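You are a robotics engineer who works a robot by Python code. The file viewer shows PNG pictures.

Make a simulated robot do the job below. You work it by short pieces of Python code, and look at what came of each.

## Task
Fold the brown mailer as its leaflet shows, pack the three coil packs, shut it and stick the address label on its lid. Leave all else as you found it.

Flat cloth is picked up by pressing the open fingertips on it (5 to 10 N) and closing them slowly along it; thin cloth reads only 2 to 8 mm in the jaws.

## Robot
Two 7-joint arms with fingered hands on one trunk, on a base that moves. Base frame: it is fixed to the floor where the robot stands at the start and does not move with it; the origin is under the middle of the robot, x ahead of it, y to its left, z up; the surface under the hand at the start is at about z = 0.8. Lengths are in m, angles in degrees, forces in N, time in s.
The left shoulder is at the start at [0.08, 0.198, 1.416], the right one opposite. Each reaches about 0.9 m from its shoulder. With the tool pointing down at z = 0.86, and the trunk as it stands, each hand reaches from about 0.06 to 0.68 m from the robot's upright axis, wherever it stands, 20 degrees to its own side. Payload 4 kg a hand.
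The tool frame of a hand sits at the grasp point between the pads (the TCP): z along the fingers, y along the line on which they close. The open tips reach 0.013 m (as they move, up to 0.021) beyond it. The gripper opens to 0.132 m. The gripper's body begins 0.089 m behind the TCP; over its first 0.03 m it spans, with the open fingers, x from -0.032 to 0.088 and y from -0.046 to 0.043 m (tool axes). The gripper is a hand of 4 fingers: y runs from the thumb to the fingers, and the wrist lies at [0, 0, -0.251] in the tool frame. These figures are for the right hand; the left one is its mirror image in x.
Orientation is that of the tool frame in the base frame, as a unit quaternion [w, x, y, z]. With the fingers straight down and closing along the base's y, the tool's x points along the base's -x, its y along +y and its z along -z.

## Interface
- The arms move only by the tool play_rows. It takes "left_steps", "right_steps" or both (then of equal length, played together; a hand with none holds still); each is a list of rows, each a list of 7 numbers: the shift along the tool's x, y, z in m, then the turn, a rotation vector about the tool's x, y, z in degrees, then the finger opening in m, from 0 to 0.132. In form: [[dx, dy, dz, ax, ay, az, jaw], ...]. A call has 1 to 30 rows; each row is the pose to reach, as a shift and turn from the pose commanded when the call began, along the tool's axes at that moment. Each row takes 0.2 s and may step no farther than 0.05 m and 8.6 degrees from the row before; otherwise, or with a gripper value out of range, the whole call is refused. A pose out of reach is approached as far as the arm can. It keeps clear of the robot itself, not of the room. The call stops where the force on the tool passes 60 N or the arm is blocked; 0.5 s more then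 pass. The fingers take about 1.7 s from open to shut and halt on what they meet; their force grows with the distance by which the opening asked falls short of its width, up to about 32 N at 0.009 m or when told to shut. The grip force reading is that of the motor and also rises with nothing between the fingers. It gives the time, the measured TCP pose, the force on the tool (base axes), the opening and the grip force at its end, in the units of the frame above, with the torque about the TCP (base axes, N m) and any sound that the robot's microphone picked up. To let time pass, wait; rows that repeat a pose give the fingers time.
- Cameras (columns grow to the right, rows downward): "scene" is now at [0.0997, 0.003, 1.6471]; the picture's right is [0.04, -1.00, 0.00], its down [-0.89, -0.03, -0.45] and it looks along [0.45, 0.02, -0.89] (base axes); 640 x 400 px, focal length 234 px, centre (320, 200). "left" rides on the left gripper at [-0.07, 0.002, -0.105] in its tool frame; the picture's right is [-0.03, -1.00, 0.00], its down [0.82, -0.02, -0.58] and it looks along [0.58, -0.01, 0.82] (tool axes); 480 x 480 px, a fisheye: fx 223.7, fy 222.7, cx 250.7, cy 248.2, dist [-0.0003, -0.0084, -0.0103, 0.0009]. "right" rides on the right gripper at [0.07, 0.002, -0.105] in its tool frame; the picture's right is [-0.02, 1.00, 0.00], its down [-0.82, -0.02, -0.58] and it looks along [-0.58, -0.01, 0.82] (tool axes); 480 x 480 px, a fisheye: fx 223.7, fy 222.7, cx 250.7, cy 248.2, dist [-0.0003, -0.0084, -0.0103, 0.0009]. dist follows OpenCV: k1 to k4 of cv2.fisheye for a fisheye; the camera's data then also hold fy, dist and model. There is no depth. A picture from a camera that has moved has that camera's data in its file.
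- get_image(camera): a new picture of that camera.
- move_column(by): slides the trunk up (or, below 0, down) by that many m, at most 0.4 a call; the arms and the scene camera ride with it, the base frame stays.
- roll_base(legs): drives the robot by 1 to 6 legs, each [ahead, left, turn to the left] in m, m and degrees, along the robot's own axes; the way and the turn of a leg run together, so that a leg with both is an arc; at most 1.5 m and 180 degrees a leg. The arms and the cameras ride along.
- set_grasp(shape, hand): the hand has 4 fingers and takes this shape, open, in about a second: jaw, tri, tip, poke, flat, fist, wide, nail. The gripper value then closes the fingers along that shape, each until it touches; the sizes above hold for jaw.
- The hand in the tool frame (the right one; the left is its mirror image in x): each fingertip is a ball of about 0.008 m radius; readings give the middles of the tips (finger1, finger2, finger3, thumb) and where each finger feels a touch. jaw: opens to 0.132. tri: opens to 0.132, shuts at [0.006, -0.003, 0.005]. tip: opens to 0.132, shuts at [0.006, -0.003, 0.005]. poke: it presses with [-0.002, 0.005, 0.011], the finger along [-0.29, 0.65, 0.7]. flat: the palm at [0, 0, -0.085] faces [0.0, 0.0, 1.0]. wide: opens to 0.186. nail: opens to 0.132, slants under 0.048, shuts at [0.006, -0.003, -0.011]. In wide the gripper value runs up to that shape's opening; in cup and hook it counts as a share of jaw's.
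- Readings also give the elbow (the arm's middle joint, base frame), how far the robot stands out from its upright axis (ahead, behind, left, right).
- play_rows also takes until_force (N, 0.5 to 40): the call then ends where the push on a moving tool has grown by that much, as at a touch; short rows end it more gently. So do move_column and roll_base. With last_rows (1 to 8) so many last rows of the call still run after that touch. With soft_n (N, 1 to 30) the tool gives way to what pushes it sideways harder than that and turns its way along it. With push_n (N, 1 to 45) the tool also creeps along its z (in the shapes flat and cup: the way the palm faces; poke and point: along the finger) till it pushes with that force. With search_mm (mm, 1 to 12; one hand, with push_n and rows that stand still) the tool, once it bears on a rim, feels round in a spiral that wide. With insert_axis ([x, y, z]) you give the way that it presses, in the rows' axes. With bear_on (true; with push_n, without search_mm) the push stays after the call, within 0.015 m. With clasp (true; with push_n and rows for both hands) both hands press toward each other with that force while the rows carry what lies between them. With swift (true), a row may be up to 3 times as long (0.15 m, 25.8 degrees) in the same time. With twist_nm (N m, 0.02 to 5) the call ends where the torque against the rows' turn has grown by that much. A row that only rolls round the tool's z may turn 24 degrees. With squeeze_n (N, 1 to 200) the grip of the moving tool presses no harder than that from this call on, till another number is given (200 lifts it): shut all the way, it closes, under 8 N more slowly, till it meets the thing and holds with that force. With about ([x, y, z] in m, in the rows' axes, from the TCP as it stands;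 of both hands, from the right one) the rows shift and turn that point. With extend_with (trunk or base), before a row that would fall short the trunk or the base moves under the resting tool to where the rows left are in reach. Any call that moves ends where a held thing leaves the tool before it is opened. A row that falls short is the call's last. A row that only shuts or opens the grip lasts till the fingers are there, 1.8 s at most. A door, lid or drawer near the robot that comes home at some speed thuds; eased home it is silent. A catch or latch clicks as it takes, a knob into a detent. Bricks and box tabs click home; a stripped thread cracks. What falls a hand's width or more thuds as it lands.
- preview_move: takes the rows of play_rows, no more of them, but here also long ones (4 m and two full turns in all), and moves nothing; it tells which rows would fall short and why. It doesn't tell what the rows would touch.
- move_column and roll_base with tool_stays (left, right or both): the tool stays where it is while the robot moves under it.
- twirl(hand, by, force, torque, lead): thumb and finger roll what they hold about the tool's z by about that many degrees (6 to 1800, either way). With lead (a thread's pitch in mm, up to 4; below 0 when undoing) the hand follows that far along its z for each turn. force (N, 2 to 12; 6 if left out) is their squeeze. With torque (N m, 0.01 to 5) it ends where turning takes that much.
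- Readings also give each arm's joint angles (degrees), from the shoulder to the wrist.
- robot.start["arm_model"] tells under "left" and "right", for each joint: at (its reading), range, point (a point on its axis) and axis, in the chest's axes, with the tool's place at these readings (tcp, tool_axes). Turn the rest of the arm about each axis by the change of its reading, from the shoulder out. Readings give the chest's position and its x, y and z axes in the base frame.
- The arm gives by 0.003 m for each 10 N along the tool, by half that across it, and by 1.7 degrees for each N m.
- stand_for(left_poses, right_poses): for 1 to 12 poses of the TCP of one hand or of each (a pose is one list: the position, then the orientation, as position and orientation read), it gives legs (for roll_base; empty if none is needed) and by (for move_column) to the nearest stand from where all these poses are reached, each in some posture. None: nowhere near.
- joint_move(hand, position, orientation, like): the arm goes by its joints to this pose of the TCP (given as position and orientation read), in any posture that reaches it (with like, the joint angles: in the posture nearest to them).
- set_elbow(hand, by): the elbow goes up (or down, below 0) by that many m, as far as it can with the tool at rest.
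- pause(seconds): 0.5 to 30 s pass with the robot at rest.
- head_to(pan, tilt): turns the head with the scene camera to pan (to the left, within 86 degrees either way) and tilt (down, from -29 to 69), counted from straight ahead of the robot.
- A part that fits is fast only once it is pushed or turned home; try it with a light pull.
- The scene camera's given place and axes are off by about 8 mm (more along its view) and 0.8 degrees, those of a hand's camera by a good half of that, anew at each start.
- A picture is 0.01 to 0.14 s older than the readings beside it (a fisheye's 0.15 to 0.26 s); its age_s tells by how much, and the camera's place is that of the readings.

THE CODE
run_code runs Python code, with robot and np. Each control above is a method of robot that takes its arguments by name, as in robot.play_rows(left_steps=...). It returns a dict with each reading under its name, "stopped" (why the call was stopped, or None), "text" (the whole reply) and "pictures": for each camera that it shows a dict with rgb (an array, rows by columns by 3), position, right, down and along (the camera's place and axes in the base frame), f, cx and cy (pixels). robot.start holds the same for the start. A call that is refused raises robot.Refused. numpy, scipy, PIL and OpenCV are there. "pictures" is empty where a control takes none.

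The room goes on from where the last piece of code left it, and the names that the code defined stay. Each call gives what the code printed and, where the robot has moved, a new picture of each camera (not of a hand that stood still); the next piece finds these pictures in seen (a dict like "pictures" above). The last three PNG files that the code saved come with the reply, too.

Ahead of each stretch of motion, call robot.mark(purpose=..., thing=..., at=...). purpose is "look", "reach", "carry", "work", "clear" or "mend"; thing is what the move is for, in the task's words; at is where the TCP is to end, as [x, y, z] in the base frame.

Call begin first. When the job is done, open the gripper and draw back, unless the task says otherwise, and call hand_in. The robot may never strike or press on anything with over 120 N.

Request:
begin()

```text
The code runs in /workdir/runs/start0.
t: 0.0
left_position: [0.384, 0.2544, 0.9712]
left_orientation: [-0.001, 0.0, 1.0, 0.0]
left_wrist_force: [0.4, 0.6, -0.1]
left_ft_torque: [0.02, 0.0, 0.03]
left_gripper_width: 0.1319
left_grip_force: 0.2
left_shape: jaw
left_fingertips: [[-0.0183, 0.074, 0.0046], [0.0178, 0.0738, 0.0047], [0.0179, -0.074, 0.0045], [-0.019, -0.073, 0.005]]
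left_joint angles: [10.5, -38.5, 67.1, 81.3, 55.4, -141.9, 134.8]
left_elbow: [0.0854, 0.2001, 1.1548]
right_position: [0.3857, -0.0559, 0.9725]
right_orientation: [0.0, 0.0, 1.0, 0.0]
right_wrist_force: [1.3, -0.3, 0.2]
right_ft_torque: [-0.01, -0.03, 0.01]
right_gripper_width: 0.1319
right_grip_force: 0.1
right_shape: jaw
right_fingertips: [[0.0178, 0.074, 0.005], [-0.0186, 0.0737, 0.0047], [-0.0184, -0.0737, 0.0055], [0.0175, -0.0743, 0.0053]]
right_joint angles: [-25.0, -27.5, 58.2, 81.8, 59.7, -147.4, -5.3]
right_elbow: [0.1137, -0.1804, 1.1399]
trunk travel left (down, up): [-0.825, 0.015]
robot x, y, heading: [-0.0032, 0.0007, 0.1]
stands out: [0.477, 0.275, 0.337, 0.304]
chest position: [0.0011, 0.0008, 1.4156]
chest axes: [[1.0, 0.0, -0.0012], [0.0, 1.0, -0.0003], [0.0012, 0.0003, 1.0]]
head pan, tilt: [2.1, 63.1]
at 0 s; pictures: scene, right, left
```

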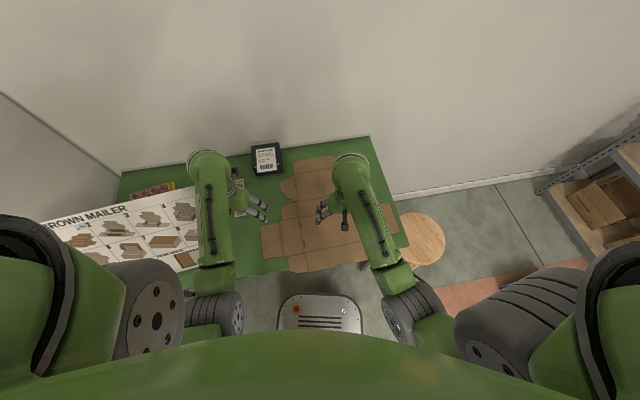

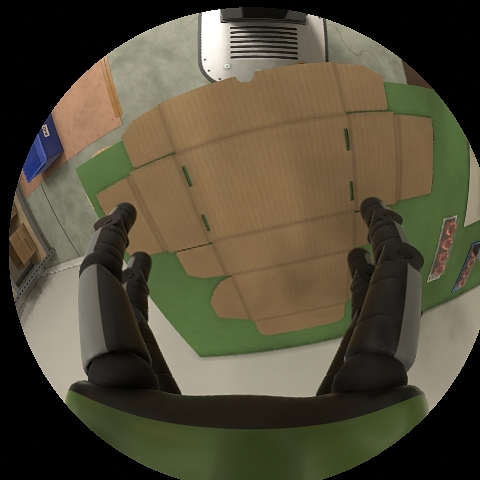

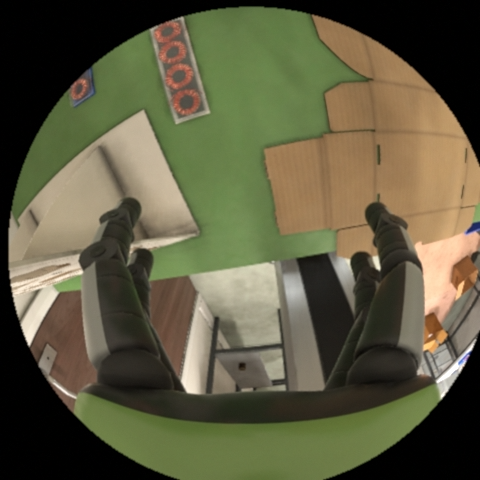

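```python
from PIL import Image
import json
S=robot.start
print(S.keys())
for k,v in S['pictures'].items():
    print(k,{a:b for a,b in v.items() if a!='rgb'})
print(json.dumps(S['arm_model'],default=str))
im=Image.fromarray(S['pictures']['scene']['rgb'])
im.crop((20,130,240,290)).resize((1320,960),Image.LANCZOS).save('a.png')
im.crop((220,120,440,290)).resize((1320,1020),Image.LANCZOS).save('b.png')
print([m for m in dir(robot) if not m.startswith('_')])
```

```text
dict_keys(['stopped', 'text', 't', 'left_position', 'left_orientation', 'left_wrist_force', 'left_ft_torque', 'left_gripper_width', 'left_grip_force', 'left_shape', 'left_fingertips', 'left_joint angles', 'left_elbow', 'right_position', 'right_orientation', 'right_wrist_force', 'right_ft_torque', 'right_gripper_width', 'right_grip_force', 'right_shape', 'right_fingertips', 'right_joint angles', 'right_elbow', 'trunk travel left (down, up)', 'robot x, y, heading', 'stands out', 'chest position', 'chest axes', 'head pan, tilt', 'pictures', 'arm_model'])
scene {'position': array([0.0997, 0.003 , 1.6471]), 'right': array([ 3.690e-02, -9.993e-01,  3.000e-04]), 'down': array([-0.8914, -0.033 , -0.4521]), 'along': array([ 0.4518,  0.0164, -0.892 ]), 'f': 233.9, 'cx': 320.0, 'cy': 200.0, 'age_s': 0.044}
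right {'position': array([ 0.3146, -0.0548,  1.0787]), 'right': array([ 2.670e-02,  9.997e-01, -4.000e-04]), 'down': array([ 0.816 , -0.0214,  0.5776]), 'along': array([ 0.5774, -0.0158, -0.8163]), 'f': 223.7, 'cx': 250.7, 'cy': 248.2, 'fy': 222.7, 'dist': array([-0.0003, -0.0084, -0.0103,  0.0009]), 'model': 'fisheye', 'age_s': 0.204}
left {'position': array([0.4515, 0.2553, 1.0752]), 'right': array([ 2.550e-02, -9.997e-01,  5.000e-04]), 'down': array([-0.8161, -0.0205,  0.5776]), 'along': array([-0.5774, -0.0152, -0.8164]), 'f': 223.7, 'cx': 250.7, 'cy': 248.2, 'fy': 222.7, 'dist': array([-0.0003, -0.0084, -0.0103,  0.0009]), 'model': 'fisheye', 'age_s': 0.19}
{"left": {"at": [10.54, -38.52, 67.13, 81.31, 55.39, -141.94, 134.84], "range": [[-107.0, 107.0], [-66.0, 124.0], [-26.0, 95.0], [2.0, 147.0], [-164.0, 164.0], [-164.0, 164.0], [-172.0, 172.0]], "point": [[0.0782, 0.197, 0.1003], [0.0784, 0.197, 0.0003], [-0.0243, 0.178, -0.1312], [0.086, 0.1985, -0.2613], [0.1883, 0.2175, -0.2618], [0.38, 0.2532, -0.1908], [0.3801, 0.2533, -0.2608]], "axis": [[-0.0012, -0.0003, 1.0], [0.183, -0.9831, -0.0001], [0.183, -0.9831, -0.0001], [0.183, -0.9831, -0.0001], [-0.9239, -0.1719, -0.3418], [-0.6116, -0.6142, 0.4987], [-0.0015, -0.0009, 1.0]], "slides": [false, false, false, false, false, false, false], "tcp": [0.3804, 0.2534, -0.4422], "tool_axes": [[-1.0, 0.0004, -0.0015], [0.0004, 1.0, 0.0009], [0.0015, 0.0009, -1.0]]}, "right": {"at": [-25.02, -27.49, 58.19, 81.84, 59.66, -147.44, -5.31], "range": [[-107.0, 107.0], [-66.0, 124.0], [-26.0, 95.0], [2.0, 147.0], [-164.0, 164.0], [-164.0, 164.0], [-172.0, 172.0]], "point": [[0.0782, -0.1981, 0.1002], [0.0784, -0.198, 0.0002], [0.0083, -0.2308, -0.1489], [0.1142, -0.1813, -0.2748], [0.2084, -0.1374, -0.2705], [0.382, -0.0563, -0.1907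], [0.3822, -0.0563, -0.2607]], "axis": [[0.0012, 0.0003, -1.0], [0.423, -0.9061, 0.0002], [0.423, -0.9061, 0.0002], [0.423, -0.9061, 0.0002], [0.8365, 0.3905, 0.3844], [0.8638, -0.0797, -0.4975], [0.0031, 0.0, -1.0]], "slides": [false, false, false, false, false, false, false], "tcp": [0.3827, -0.0563, -0.4421], "tool_axes": [[-1.0, -0.0004, -0.0031], [-0.0004, 1.0, 0.0], [0.0031, 0.0, -1.0]]}}
['Refused', 'start']
at 0 s; pictures: a.png, b.png
```

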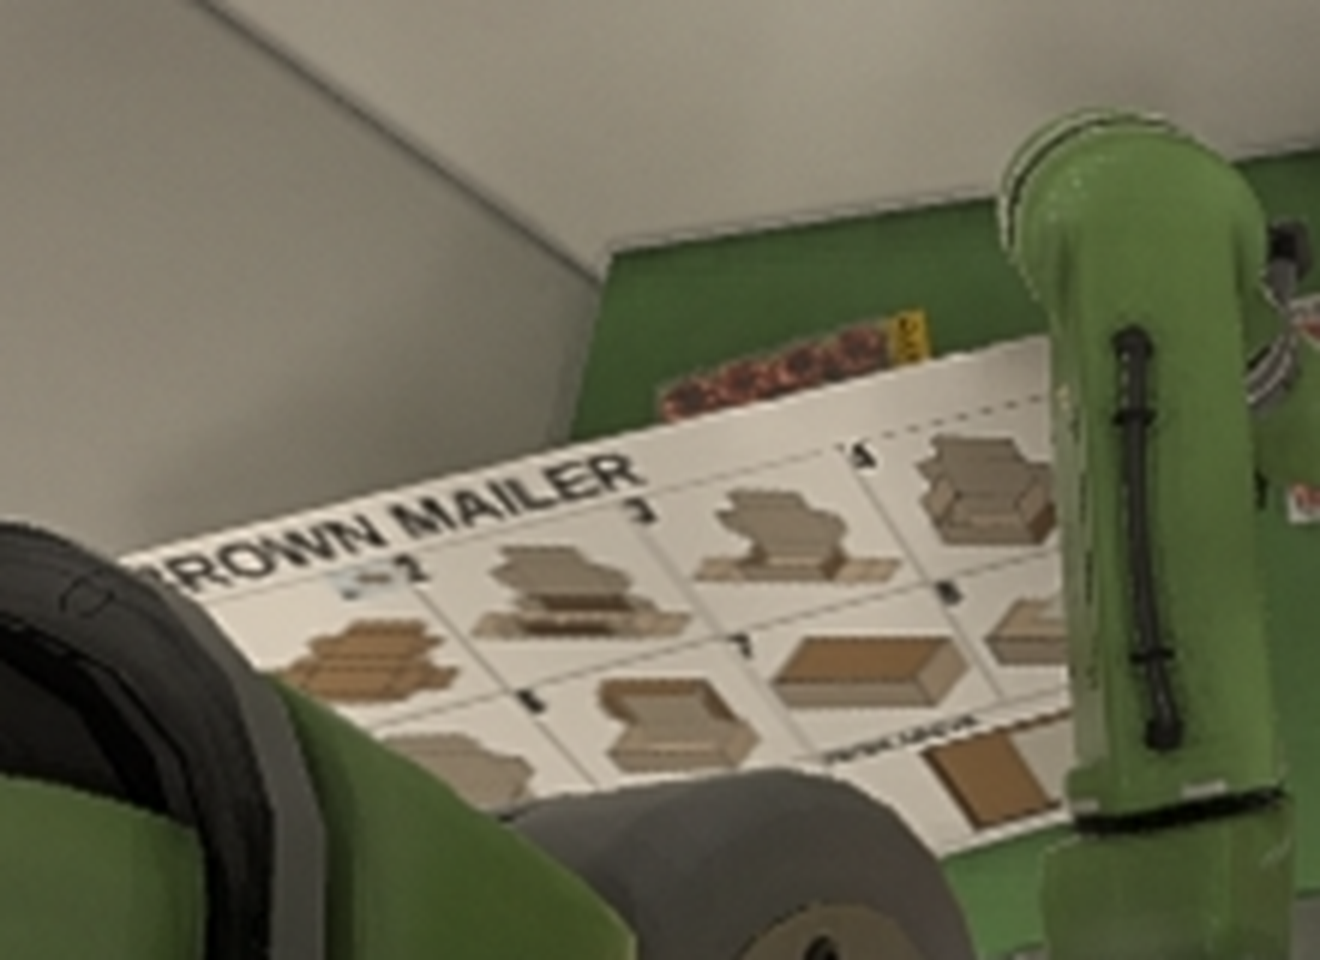

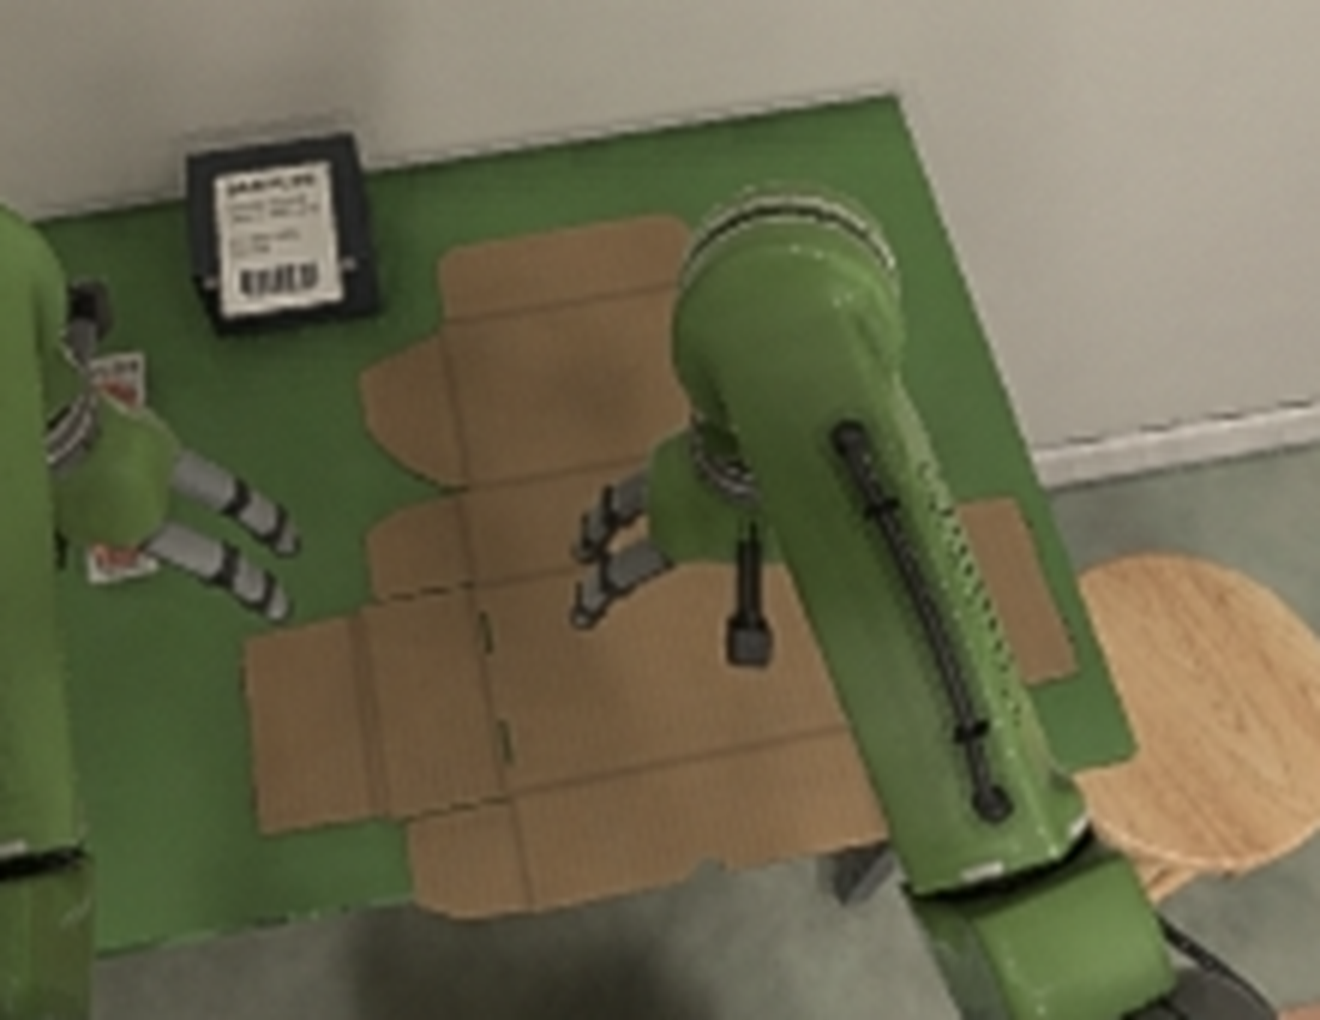

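```python
import cv2
from scipy.spatial.transform import Rotation as Rot
def proj(cam,P):
    P=np.asarray(P,float); d=P-cam['position']
    x=d@cam['right']; y=d@cam['down']; z=d@cam['along']
    if cam.get('model')=='fisheye':
        r=np.hypot(x,y); th=np.arctan2(r,z); k=cam['dist']
        td=th*(1+k[0]*th**2+k[1]*th**4+k[2]*th**6+k[3]*th**8)
        s=td/np.maximum(r,1e-9)
        u=cam['cx']+cam['f']*x*s; v=cam['cy']+cam['fy']*y*s
        bad=th>1.5
    else:
        u=cam['cx']+cam['f']*x/z; v=cam['cy']+cam['f']*y/z; bad=z<=0
    return np.stack([np.where(bad,-1e4,u),np.where(bad,-1e4,v)],-1)
def ray(cam,u,v):
    if cam.get('model')=='fisheye':
        a=(u-cam['cx'])/cam['f']; b=(v-cam['cy'])/cam['fy']; td=np.hypot(a,b); th=td; k=cam['dist']
        for _ in range(20):
            th=td/(1+k[0]*th**2+k[1]*th**4+k[2]*th**6+k[3]*th**8)
        s=np.sin(th)/max(td,1e-9); d=np.array([a*s,b*s,np.cos(th)])
    else:
        d=np.array([(u-cam['cx'])/cam['f'],(v-cam['cy'])/cam['f'],1.])
    w=d[0]*cam['right']+d[1]*cam['down']+d[2]*cam['along']
    return w/np.linalg.norm(w)
def hit(cam,u,v,z=0.8):
    w=ray(cam,u,v); return cam['position']+w*(z-cam['position'][2])/w[2]
def tri(obs):
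    A=np.zeros((3,3)); b=np.zeros(3)
    for cam,u,v in obs:
        w=ray(cam,u,v); M=np.eye(3)-np.outer(w,w); A+=M; b+=M@cam['position']
    p=np.linalg.solve(A,b)
    return p,[np.round(proj(c,p)-[u,v],1) for c,u,v in obs]
def avg(name,n=6):
    ims=[];c=None
    for i in range(n):
        r=robot.get_image(camera=name); c=r['pictures'][name]; ims.append(c['rgb'].astype(float))
    c=dict(c); c['rgb']=np.mean(ims,0).round().astype(np.uint8); return c
def ortho(cam,x0,x1,y0,y1,z=0.8,res=0.001,grid=0.05):
    xs=np.arange(x1,x0,-res); ys=np.arange(y1,y0,-res)
    X,Y=np.meshgrid(xs,ys,indexing='ij'); P=np.stack([X,Y,np.full_like(X,z)],-1)
    uv=proj(cam,P).astype(np.float32)
    o=cv2.remap(cam['rgb'],uv[...,0],uv[...,1],cv2.INTER_CUBIC)
    if grid:
        for x in np.arange(np.ceil(x0/grid)*grid,x1,grid):
            r=int(round((x1-x)/res)); cv2.putText(o,'%.2f'%x,(2,r),0,0.4,(255,255,0),1)
            for y in np.arange(np.ceil(y0/grid)*grid,y1,grid):
                c=int(round((y1-y)/res)); cv2.drawMarker(o,(c,r),(0,255,255),cv2.MARKER_CROSS,7,1)
        for y in np.arange(np.ceil(y0/grid)*grid,y1,grid):
            c=int(round((y1-y)/res)); cv2.putText(o,'%.2f'%y,(c-14,12),0,0.4,(255,255,0),1)
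    return o
def save(a,n): Image.fromarray(a).save(n)
def crop(cam,u0,v0,u1,v1,s=5,name=None,tick=10):
    a=cv2.resize(cam['rgb'][v0:v1,u0:u1],None,fx=s,fy=s,interpolation=cv2.INTER_CUBIC)
    if tick:
        for u in range((u0//tick+1)*tick,u1,tick):
            c=int((u-u0+.5)*s); cv2.line(a,(c,0),(c,6),(255,255,0),1)
            if u%(2*tick)==0: cv2.putText(a,str(u),(c-12,18),0,0.4,(255,255,0),1)
        for v in range((v0//tick+1)*tick,v1,tick):
            r=int((v-v0+.5)*s); cv2.line(a,(0,r),(6,r),(255,255,0),1)
            if v%(2*tick)==0: cv2.putText(a,str(v),(8,r+4),0,0.4,(255,255,0),1)
    if name: save(a,name)
    return a
c0={k:avg(k) for k in ['scene','left','right']}
save(ortho(c0['scene'],0.15,0.85,-0.4,0.9,res=0.001),'a.png')
save(ortho(c0['right'],0.15,0.8,-0.4,0.45,res=0.0007),'b.png')
save(ortho(c0['left'],0.15,0.8,-0.2,0.65,res=0.0007),'c.png')
```

```text
at 0 s; pictures: a.png, b.png, c.png
```

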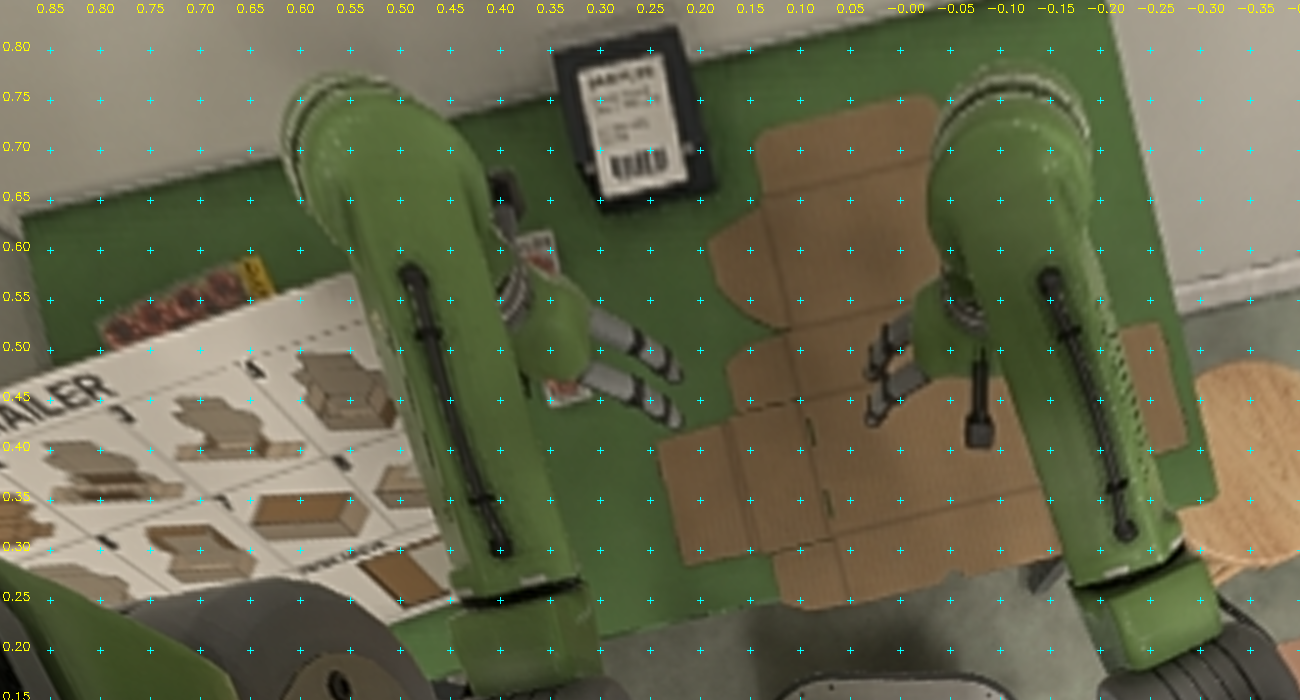

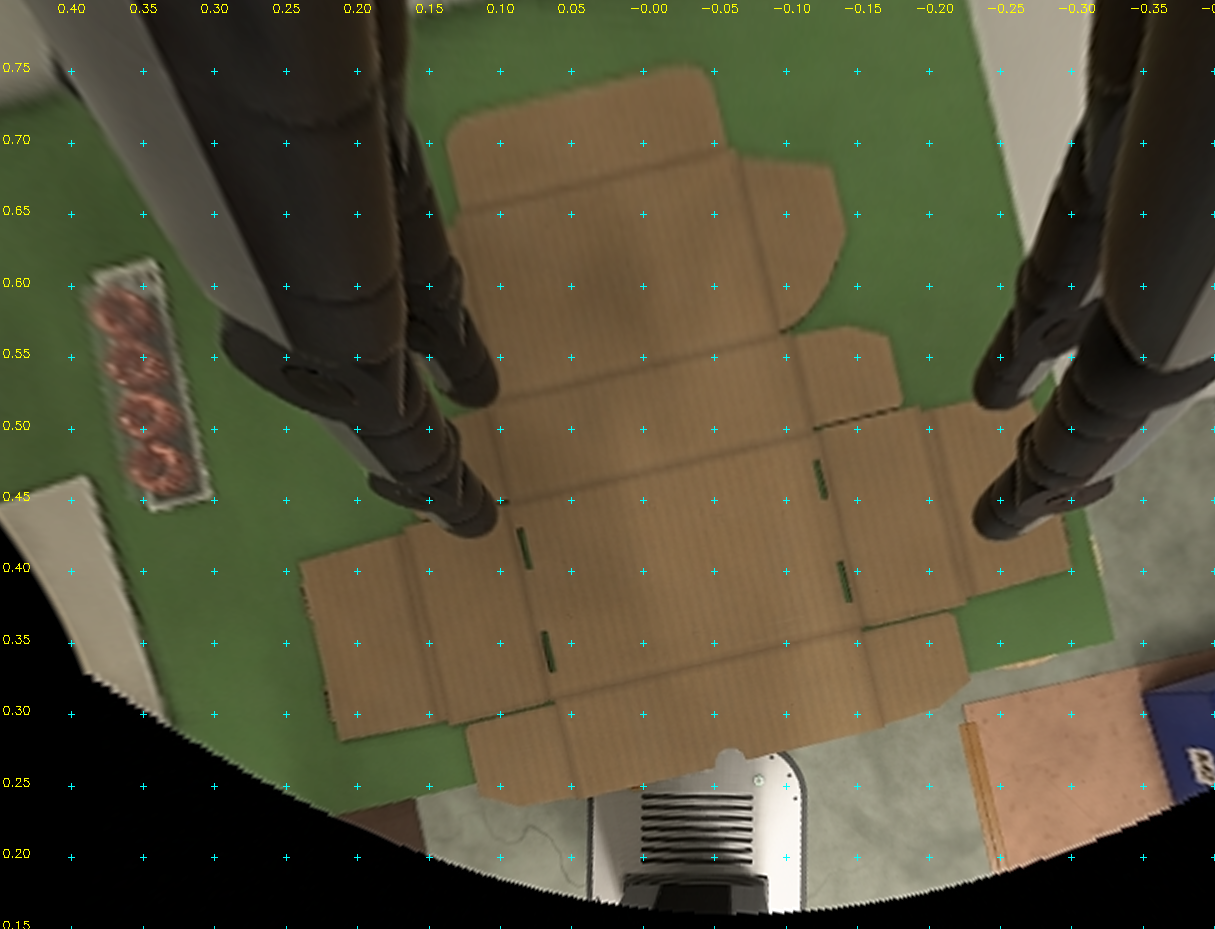

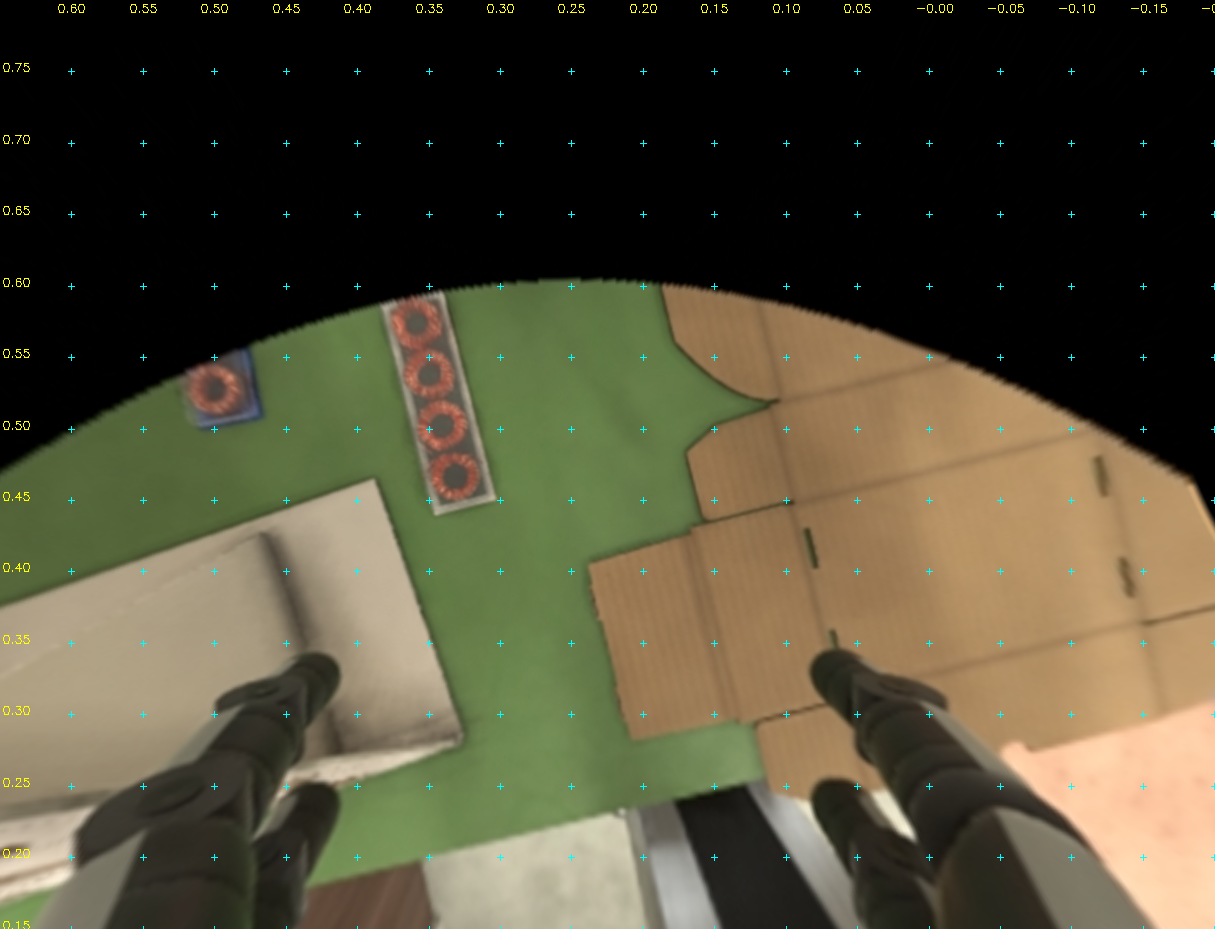

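```python
sc=avg('scene',12)
crop(sc,20,170,230,290,7,'a.png')
crop(c0['left'],240,10,480,270,5,'b.png')
crop(c0['right'],70,50,450,350,4,'c.png')
```

```text
at 0 s; pictures: a.png, b.png, c.png
```

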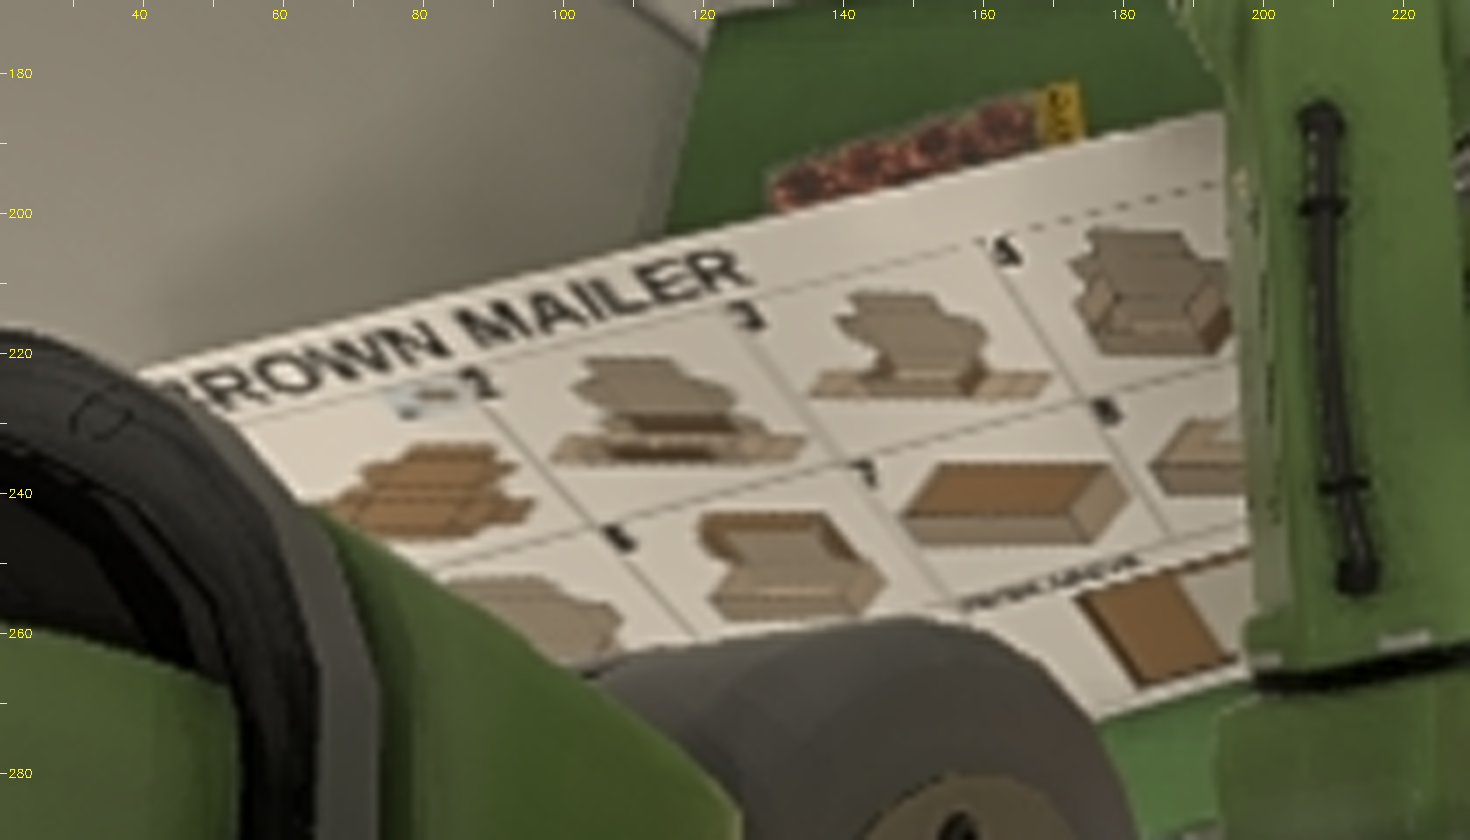

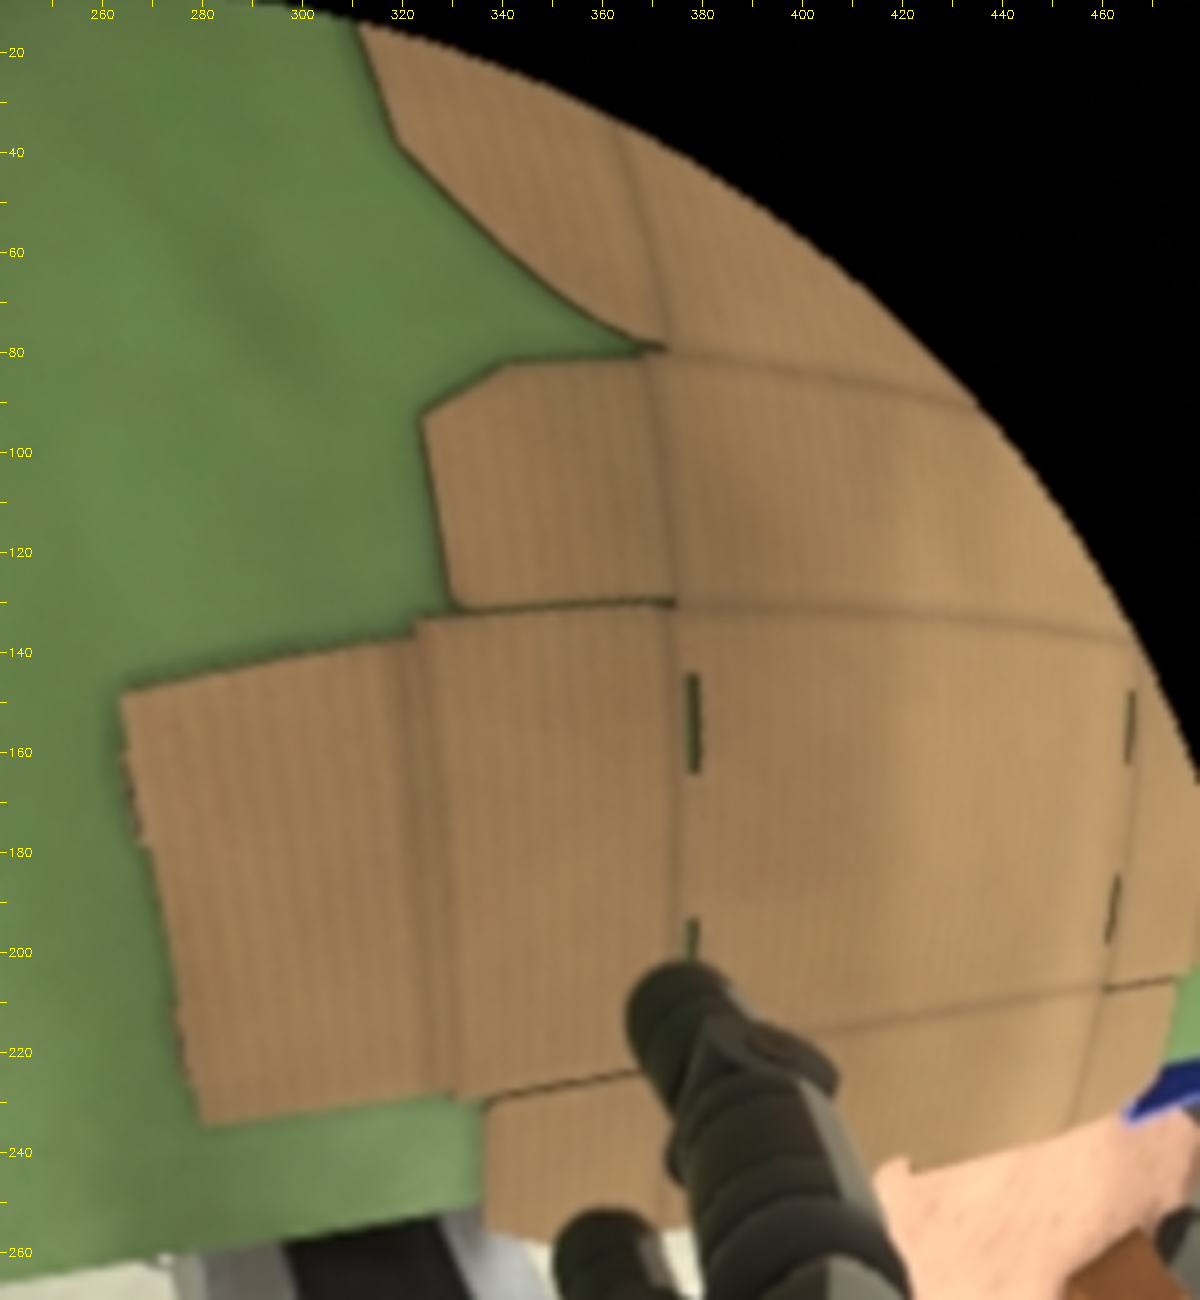

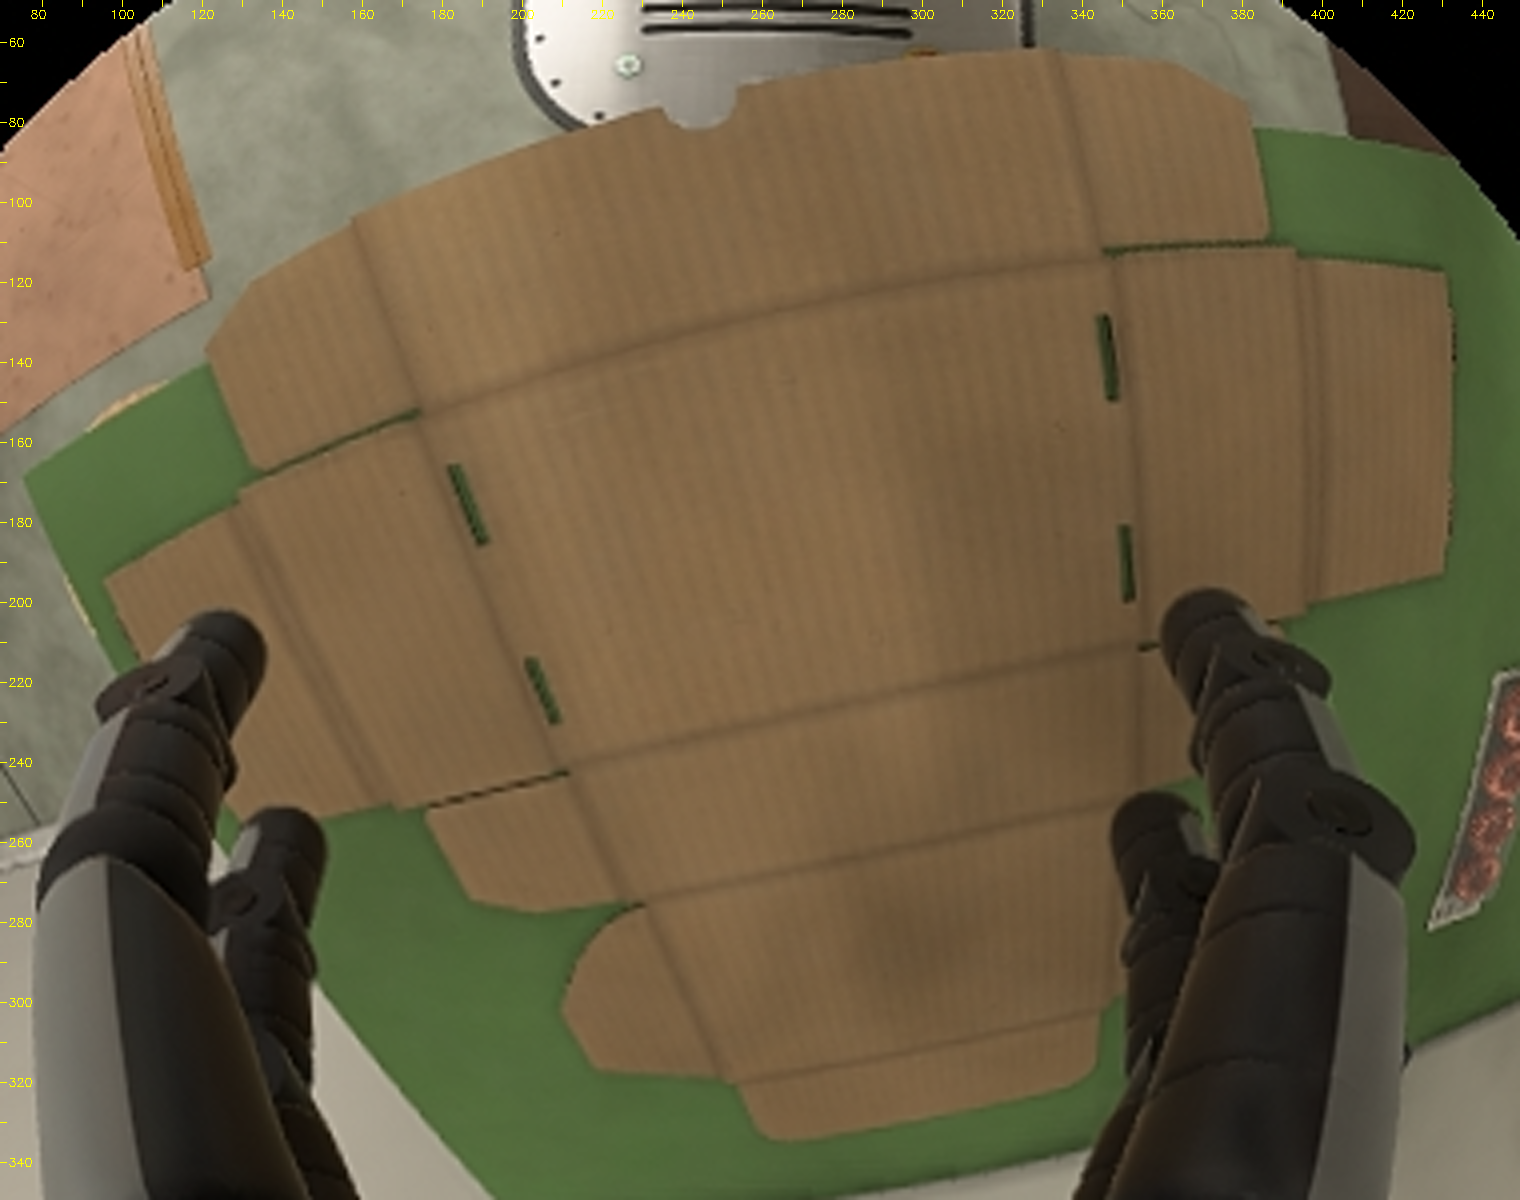

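```python
np.set_printoptions(precision=4,suppress=True,linewidth=160)
def q2R(q): return Rot.from_quat([q[1],q[2],q[3],q[0]]).as_matrix()
def R2q(R):
    x,y,z,w=Rot.from_matrix(R).as_quat(); return [float(w),float(x),float(y),float(z)]
def rv(axis,deg):
    a=np.asarray(axis,float); return Rot.from_rotvec(a/np.linalg.norm(a)*np.radians(deg)).as_matrix()
AM=S['arm_model']
def fk(h,q,st=None):
    st=st or ST
    m=AM[h]; R=np.eye(3); t=np.zeros(3); pts=[]
    for i in range(7):
        p=np.array(m['point'][i]); a=np.array(m['axis'][i])
        pts.append(R@p+t)
        Ri=rv(a,q[i]-m['at'][i]); ti=p-Ri@p
        t=R@ti+t; R=R@Ri
    tcp=R@np.array(m['tcp'])+t; Rt=R@np.array(m['tool_axes']).T
    C=np.array(st['chest axes']).T; c=np.array(st['chest position'])
    return C@tcp+c, C@Rt, np.array(pts)@C.T+c
ST=S
from scipy.optimize import least_squares
def ik(h,p,R,q0,st=None,w=0.002):
    rg=np.array(AM[h]['range'])
    q0=np.clip(q0,rg[:,0]+1,rg[:,1]-1)
    def f(q):
        a,B,_=fk(h,q,st); return np.r_[(a-p)*100,Rot.from_matrix(B.T@R).as_rotvec()*20,w*(q-q0)]
    s=least_squares(f,q0,bounds=(rg[:,0],rg[:,1]))
    return s.x,np.linalg.norm(s.fun[:6])
for h in ['left','right']:
    print(fk(h,S[h+'_joint angles']))
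crop(c0['left'],0,60,240,320,5,'a.png')
crop(c0['right'],380,100,480,330,5,'b.png')
crop(sc,170,130,300,290,7,'c.png')
```

```text
(array([0.3811, 0.2537, 0.9727]), array([[-1.    ,  0.0015,  0.0004],
       [ 0.0015,  1.    , -0.0001],
       [-0.0004, -0.0001, -1.    ]]), array([[ 0.0794,  0.1978,  1.5157],
       [ 0.0795,  0.1978,  1.4157],
       [-0.0233,  0.1788,  1.2843],
       [ 0.0868,  0.1992,  1.1541],
       [ 0.1891,  0.2181,  1.1534],
       [ 0.381 ,  0.2537,  1.2241],
       [ 0.381 ,  0.2538,  1.1541]]))
(array([ 0.3831, -0.0555,  0.9729]), array([[-1.    ,  0.0002,  0.0011],
       [ 0.0002,  1.    ,  0.0006],
       [-0.0011,  0.0006, -1.    ]]), array([[ 0.0794, -0.1973,  1.5158],
       [ 0.0795, -0.1972,  1.4158],
       [ 0.0092, -0.23  ,  1.2668],
       [ 0.115 , -0.1806,  1.1407],
       [ 0.2092, -0.1367,  1.1448],
       [ 0.3829, -0.0556,  1.2243],
       [ 0.383 , -0.0556,  1.1543]]))
at 0 s; pictures: a.png, b.png, c.png
```

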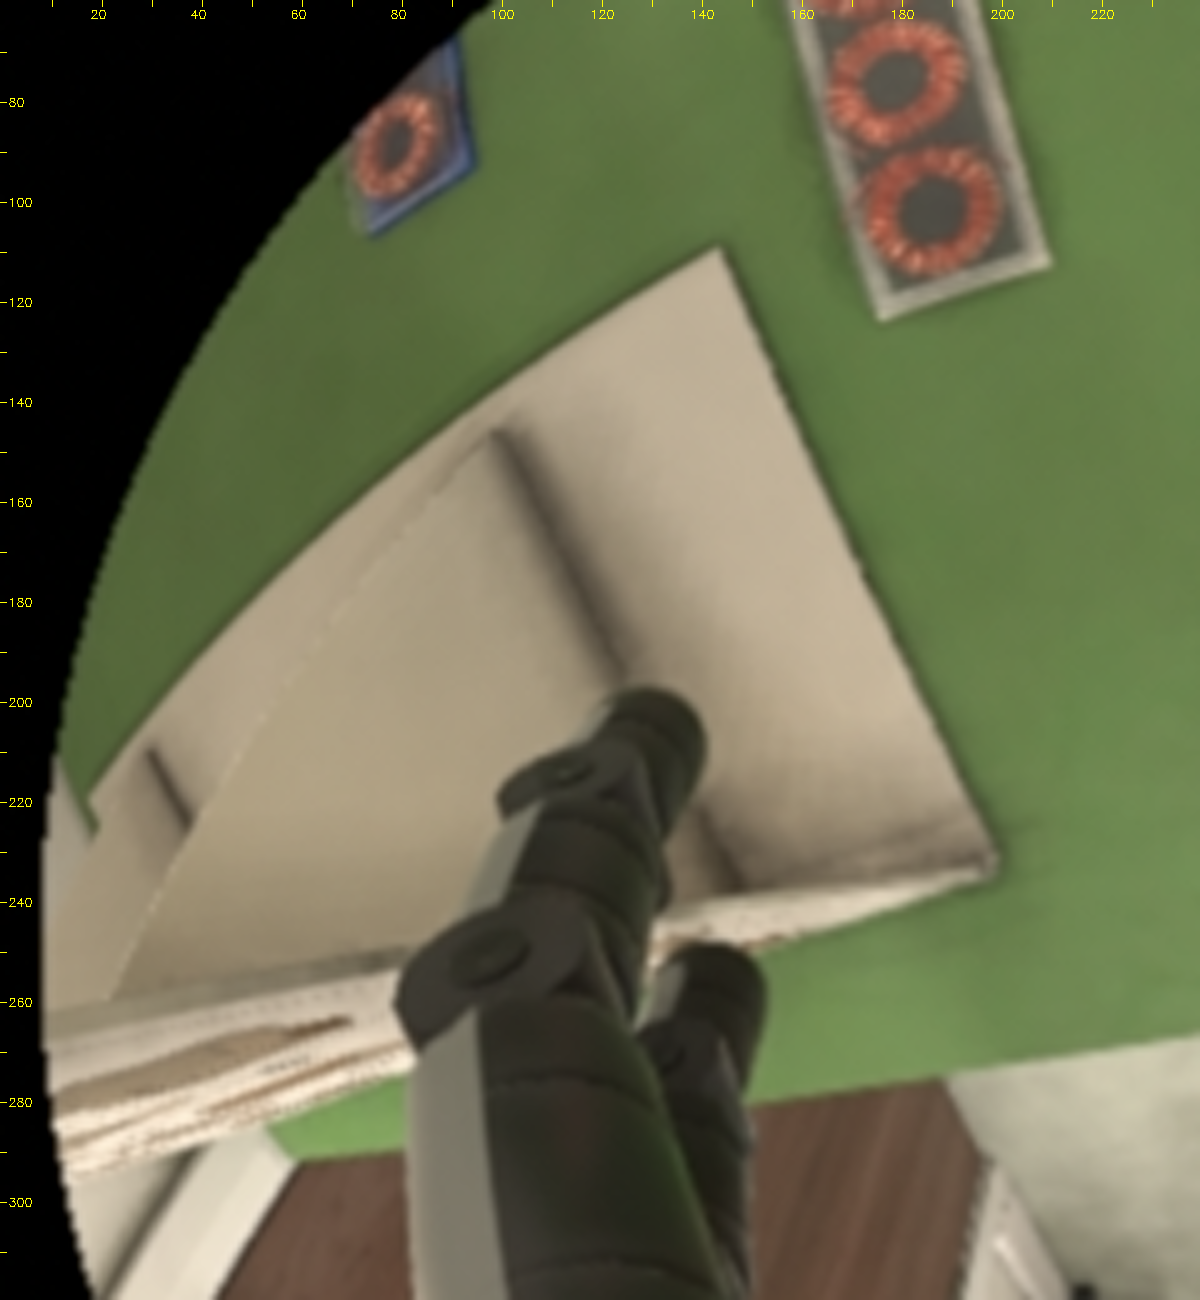

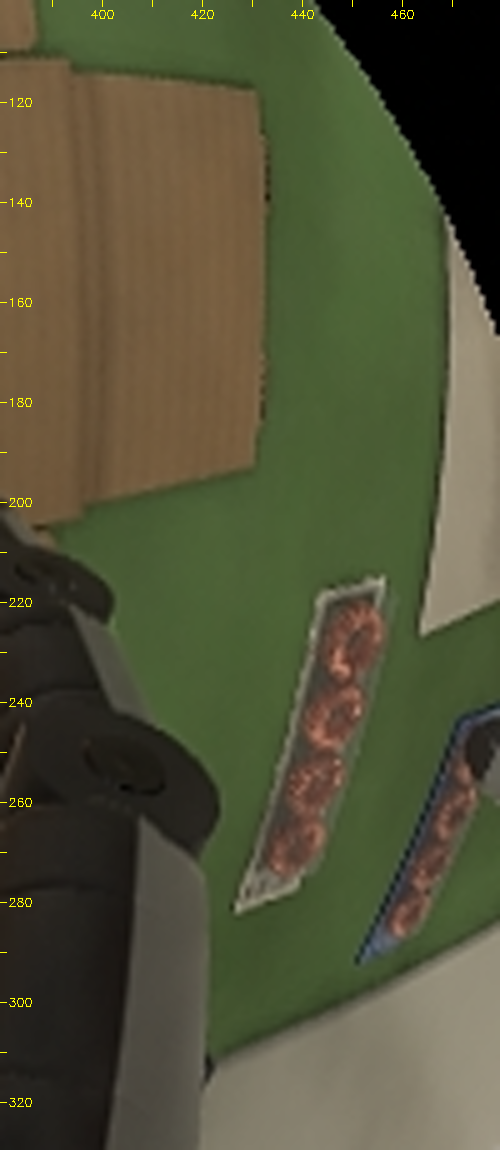

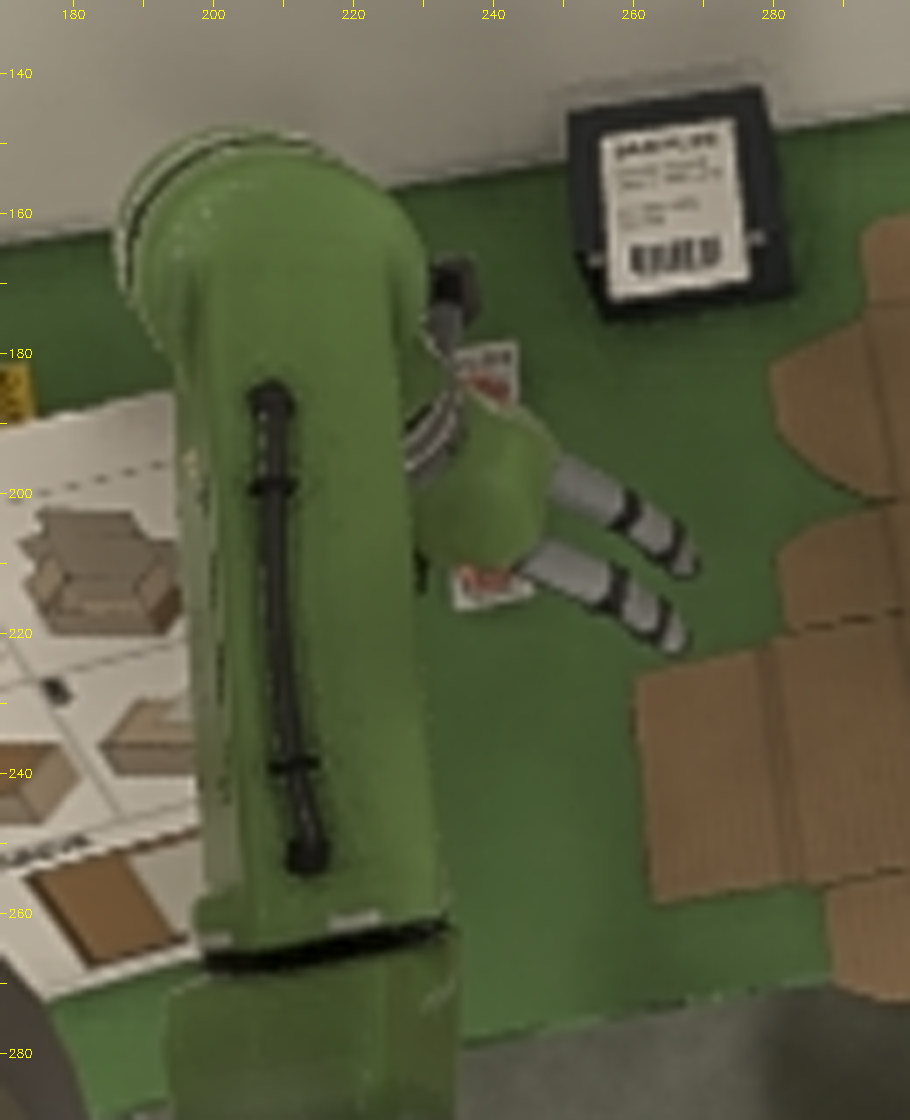

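```python
L,Rr,Sc=c0['left'],c0['right'],sc
def cp(u0,v0,s,x,y): return (u0+x/s-.5,v0+y/s-.5)
pl=lambda x,y:(L,)+cp(240,10,5,x,y)
pr=lambda x,y:(Rr,)+cp(70,50,4,x,y)
ps=lambda x,y:(Sc,)+cp(170,130,7,x,y)
for n,o in dict(
 farcorner=[pl(119,696),pr(1444,572)],
 nearcorner=[pl(203,1126),pr(1447,271)],
 slotLfar1=[pl(692,674),pr(1129,602)],
 slotLfar2=[pl(694,773),pr(1124,525)],
 slotLnear=[pl(692,919),pr(1112,401)],
 slotRfar1=[pl(1132,690),pr(556,724)],
 slotRfar2=[pl(1128,764),pr(530,658)],
 slotRn1=[pl(1118,875),pr(483,545)],
 slotRn2=[pl(1109,943),pr(453,465)],
 stepfar=[pl(414,620),pr(1307,614)],
 stepnear=[pl(455,1101),pr(1295,247)],
 cutLfar=[pl(675,602),pr(1139,648)],
 cutRnear=[pl(1103,990),pr(420,411)],
 notchL=[pl(906,1158),pr(738,87)],
 ).items():
    p,e=tri(o); print(n,p,e)
print(tri([pl(119,696),pr(1444,572),ps(637,674)]))
print(tri([pl(203,1126),pr(1447,271),ps(652,903)]))
# stand
A=hit(L,*cp(0,60,5,998,860)); B=hit(L,*cp(0,60,5,720,246)); print(A,B,hit(L,*cp(0,60,5,88,800)))
d=(B-A)/np.linalg.norm(B-A); print(np.degrees(np.arctan2(d[1],d[0])))
```

```text
farcorner [0.4053 0.239  0.8022] [array([-0.1,  0.2]), array([-0.1,  0.1])]
nearcorner [0.2822 0.209  0.8031] [array([-0.4,  1. ]), array([-0.6,  0.6])]
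slotLfar1 [0.4305 0.0863 0.8005] [array([ 0., -0.]), array([ 0., -0.])]
slotLfar2 [0.4022 0.0794 0.7997] [array([-0.2,  0.2]), array([-0.1,  0.3])]
slotLnear [0.3589 0.0688 0.8002] [array([-0.2,  0.3]), array([-0.2,  0.4])]
slotRfar1 [ 0.4811 -0.1223  0.7961] [array([-0.2,  0.1]), array([-0.1,  0.3])]
slotRfar2 [ 0.4528 -0.1282  0.7964] [array([-0.1,  0.1]), array([-0.1,  0.2])]
slotRn1 [ 0.4091 -0.1392  0.7965] [array([-0.2,  0.2]), array([-0.2,  0.4])]
slotRn2 [ 0.3807 -0.146   0.7968] [array([-0.5,  0.4]), array([-0.4,  1. ])]
stepfar [0.4309 0.1677 0.801 ] [array([-0.1,  0.1]), array([-0. ,  0.1])]
stepnear [0.2935 0.1336 0.802 ] [array([-0.3,  0.7]), array([-0.5,  0.6])]
cutLfar [0.4492 0.0946 0.7996] [array([ 0. , -0.1]), array([ 0., -0.])]
cutRnear [ 0.3609 -0.1551  0.7957] [array([-0.4,  0.3]), array([-0.3,  0.8])]
notchL [ 0.2745 -0.0536  0.8073] [array([-2.7,  5. ]), array([-3.1,  7.9])]
(array([0.4062, 0.24  , 0.8033]), [array([-0.9, -0.4]), array([0.6, 0.9]), array([0.5, 0.5])])
(array([0.283 , 0.2113, 0.8039]), [array([-1.9,  0.8]), array([0.7, 1.6]), array([1.1, 0.4])])
[0.2849 0.3262 0.8   ] [0.4655 0.388  0.8   ] [0.3248 0.7912 0.8   ]
18.899681157076564
at 0 s; pictures: none, as the robot has not moved
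```

```python
a=np.radians(18.9); e1=np.array([np.cos(a),np.sin(a),0]); e2=np.array([-np.sin(a),np.cos(a),0]); ez=np.array([0,0,1.])
def hitplane(cam,u,v,p0,n):
    w=ray(cam,u,v); return cam['position']+w*((p0-cam['position'])@n)/(w@n)
for x,y in [(990,866),(700,902),(400,962),(200,990),(60,1022)]:
    p=hitplane(L,*cp(0,60,5,x,y),A,e2); print(p,np.degrees(np.arctan2(p[2]-.8,(p-A)@e1)))
lean=np.radians(60); up=e1*np.cos(lean)+ez*np.sin(lean); nf=np.cross(up,e2)*-1
if nf[2]<0: nf=-nf
print(nf)
for uv in [(40,223),(194,185.5),(176,272.5),(198,267),(54,229),(87.5,222),(124,213),(160,204)]:
    p=hitplane(sc,*uv,A,nf); print(uv,p,(p-A)@e2,(p-A)@up)
```

```text
[0.2871 0.3269 0.807 ] 71.5925864532674
[0.3524 0.3492 0.9259] 60.488755479825976
[0.3835 0.3599 0.9868] 60.853246770776316
[0.3995 0.3654 1.0141] 60.51448831001555
[0.4091 0.3687 1.0323] 60.543140434902675
[-0.8193 -0.2805  0.5   ]
(40, 223) [0.2989 0.7558 1.0639] 0.4020031333845742 0.3047728809405827
(194, 185.5) [0.4283 0.3785 1.0643] 0.003093715074599169 0.3051673370803667
(176, 272.5) [0.2244 0.5104 0.8042] 0.19385506570261316 0.004886449779744732
(198, 267) [0.2465 0.4404 0.801 ] 0.120534917837019 0.001208483110879745
(54, 229) [0.2911 0.7374 1.0408] 0.3870969187016863 0.2780266576558324
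(87.5, 222) [0.3157 0.6594 1.0375] 0.3053373974314691 0.27421305018449244
(124, 213) [0.3465 0.5693 1.0373] 0.2100579443664404 0.2740483096736646
(160, 204) [0.3783 0.4768 1.0375] 0.11222995353391112 0.2742597844346404
at 0 s; pictures: none, as the robot has not moved
```

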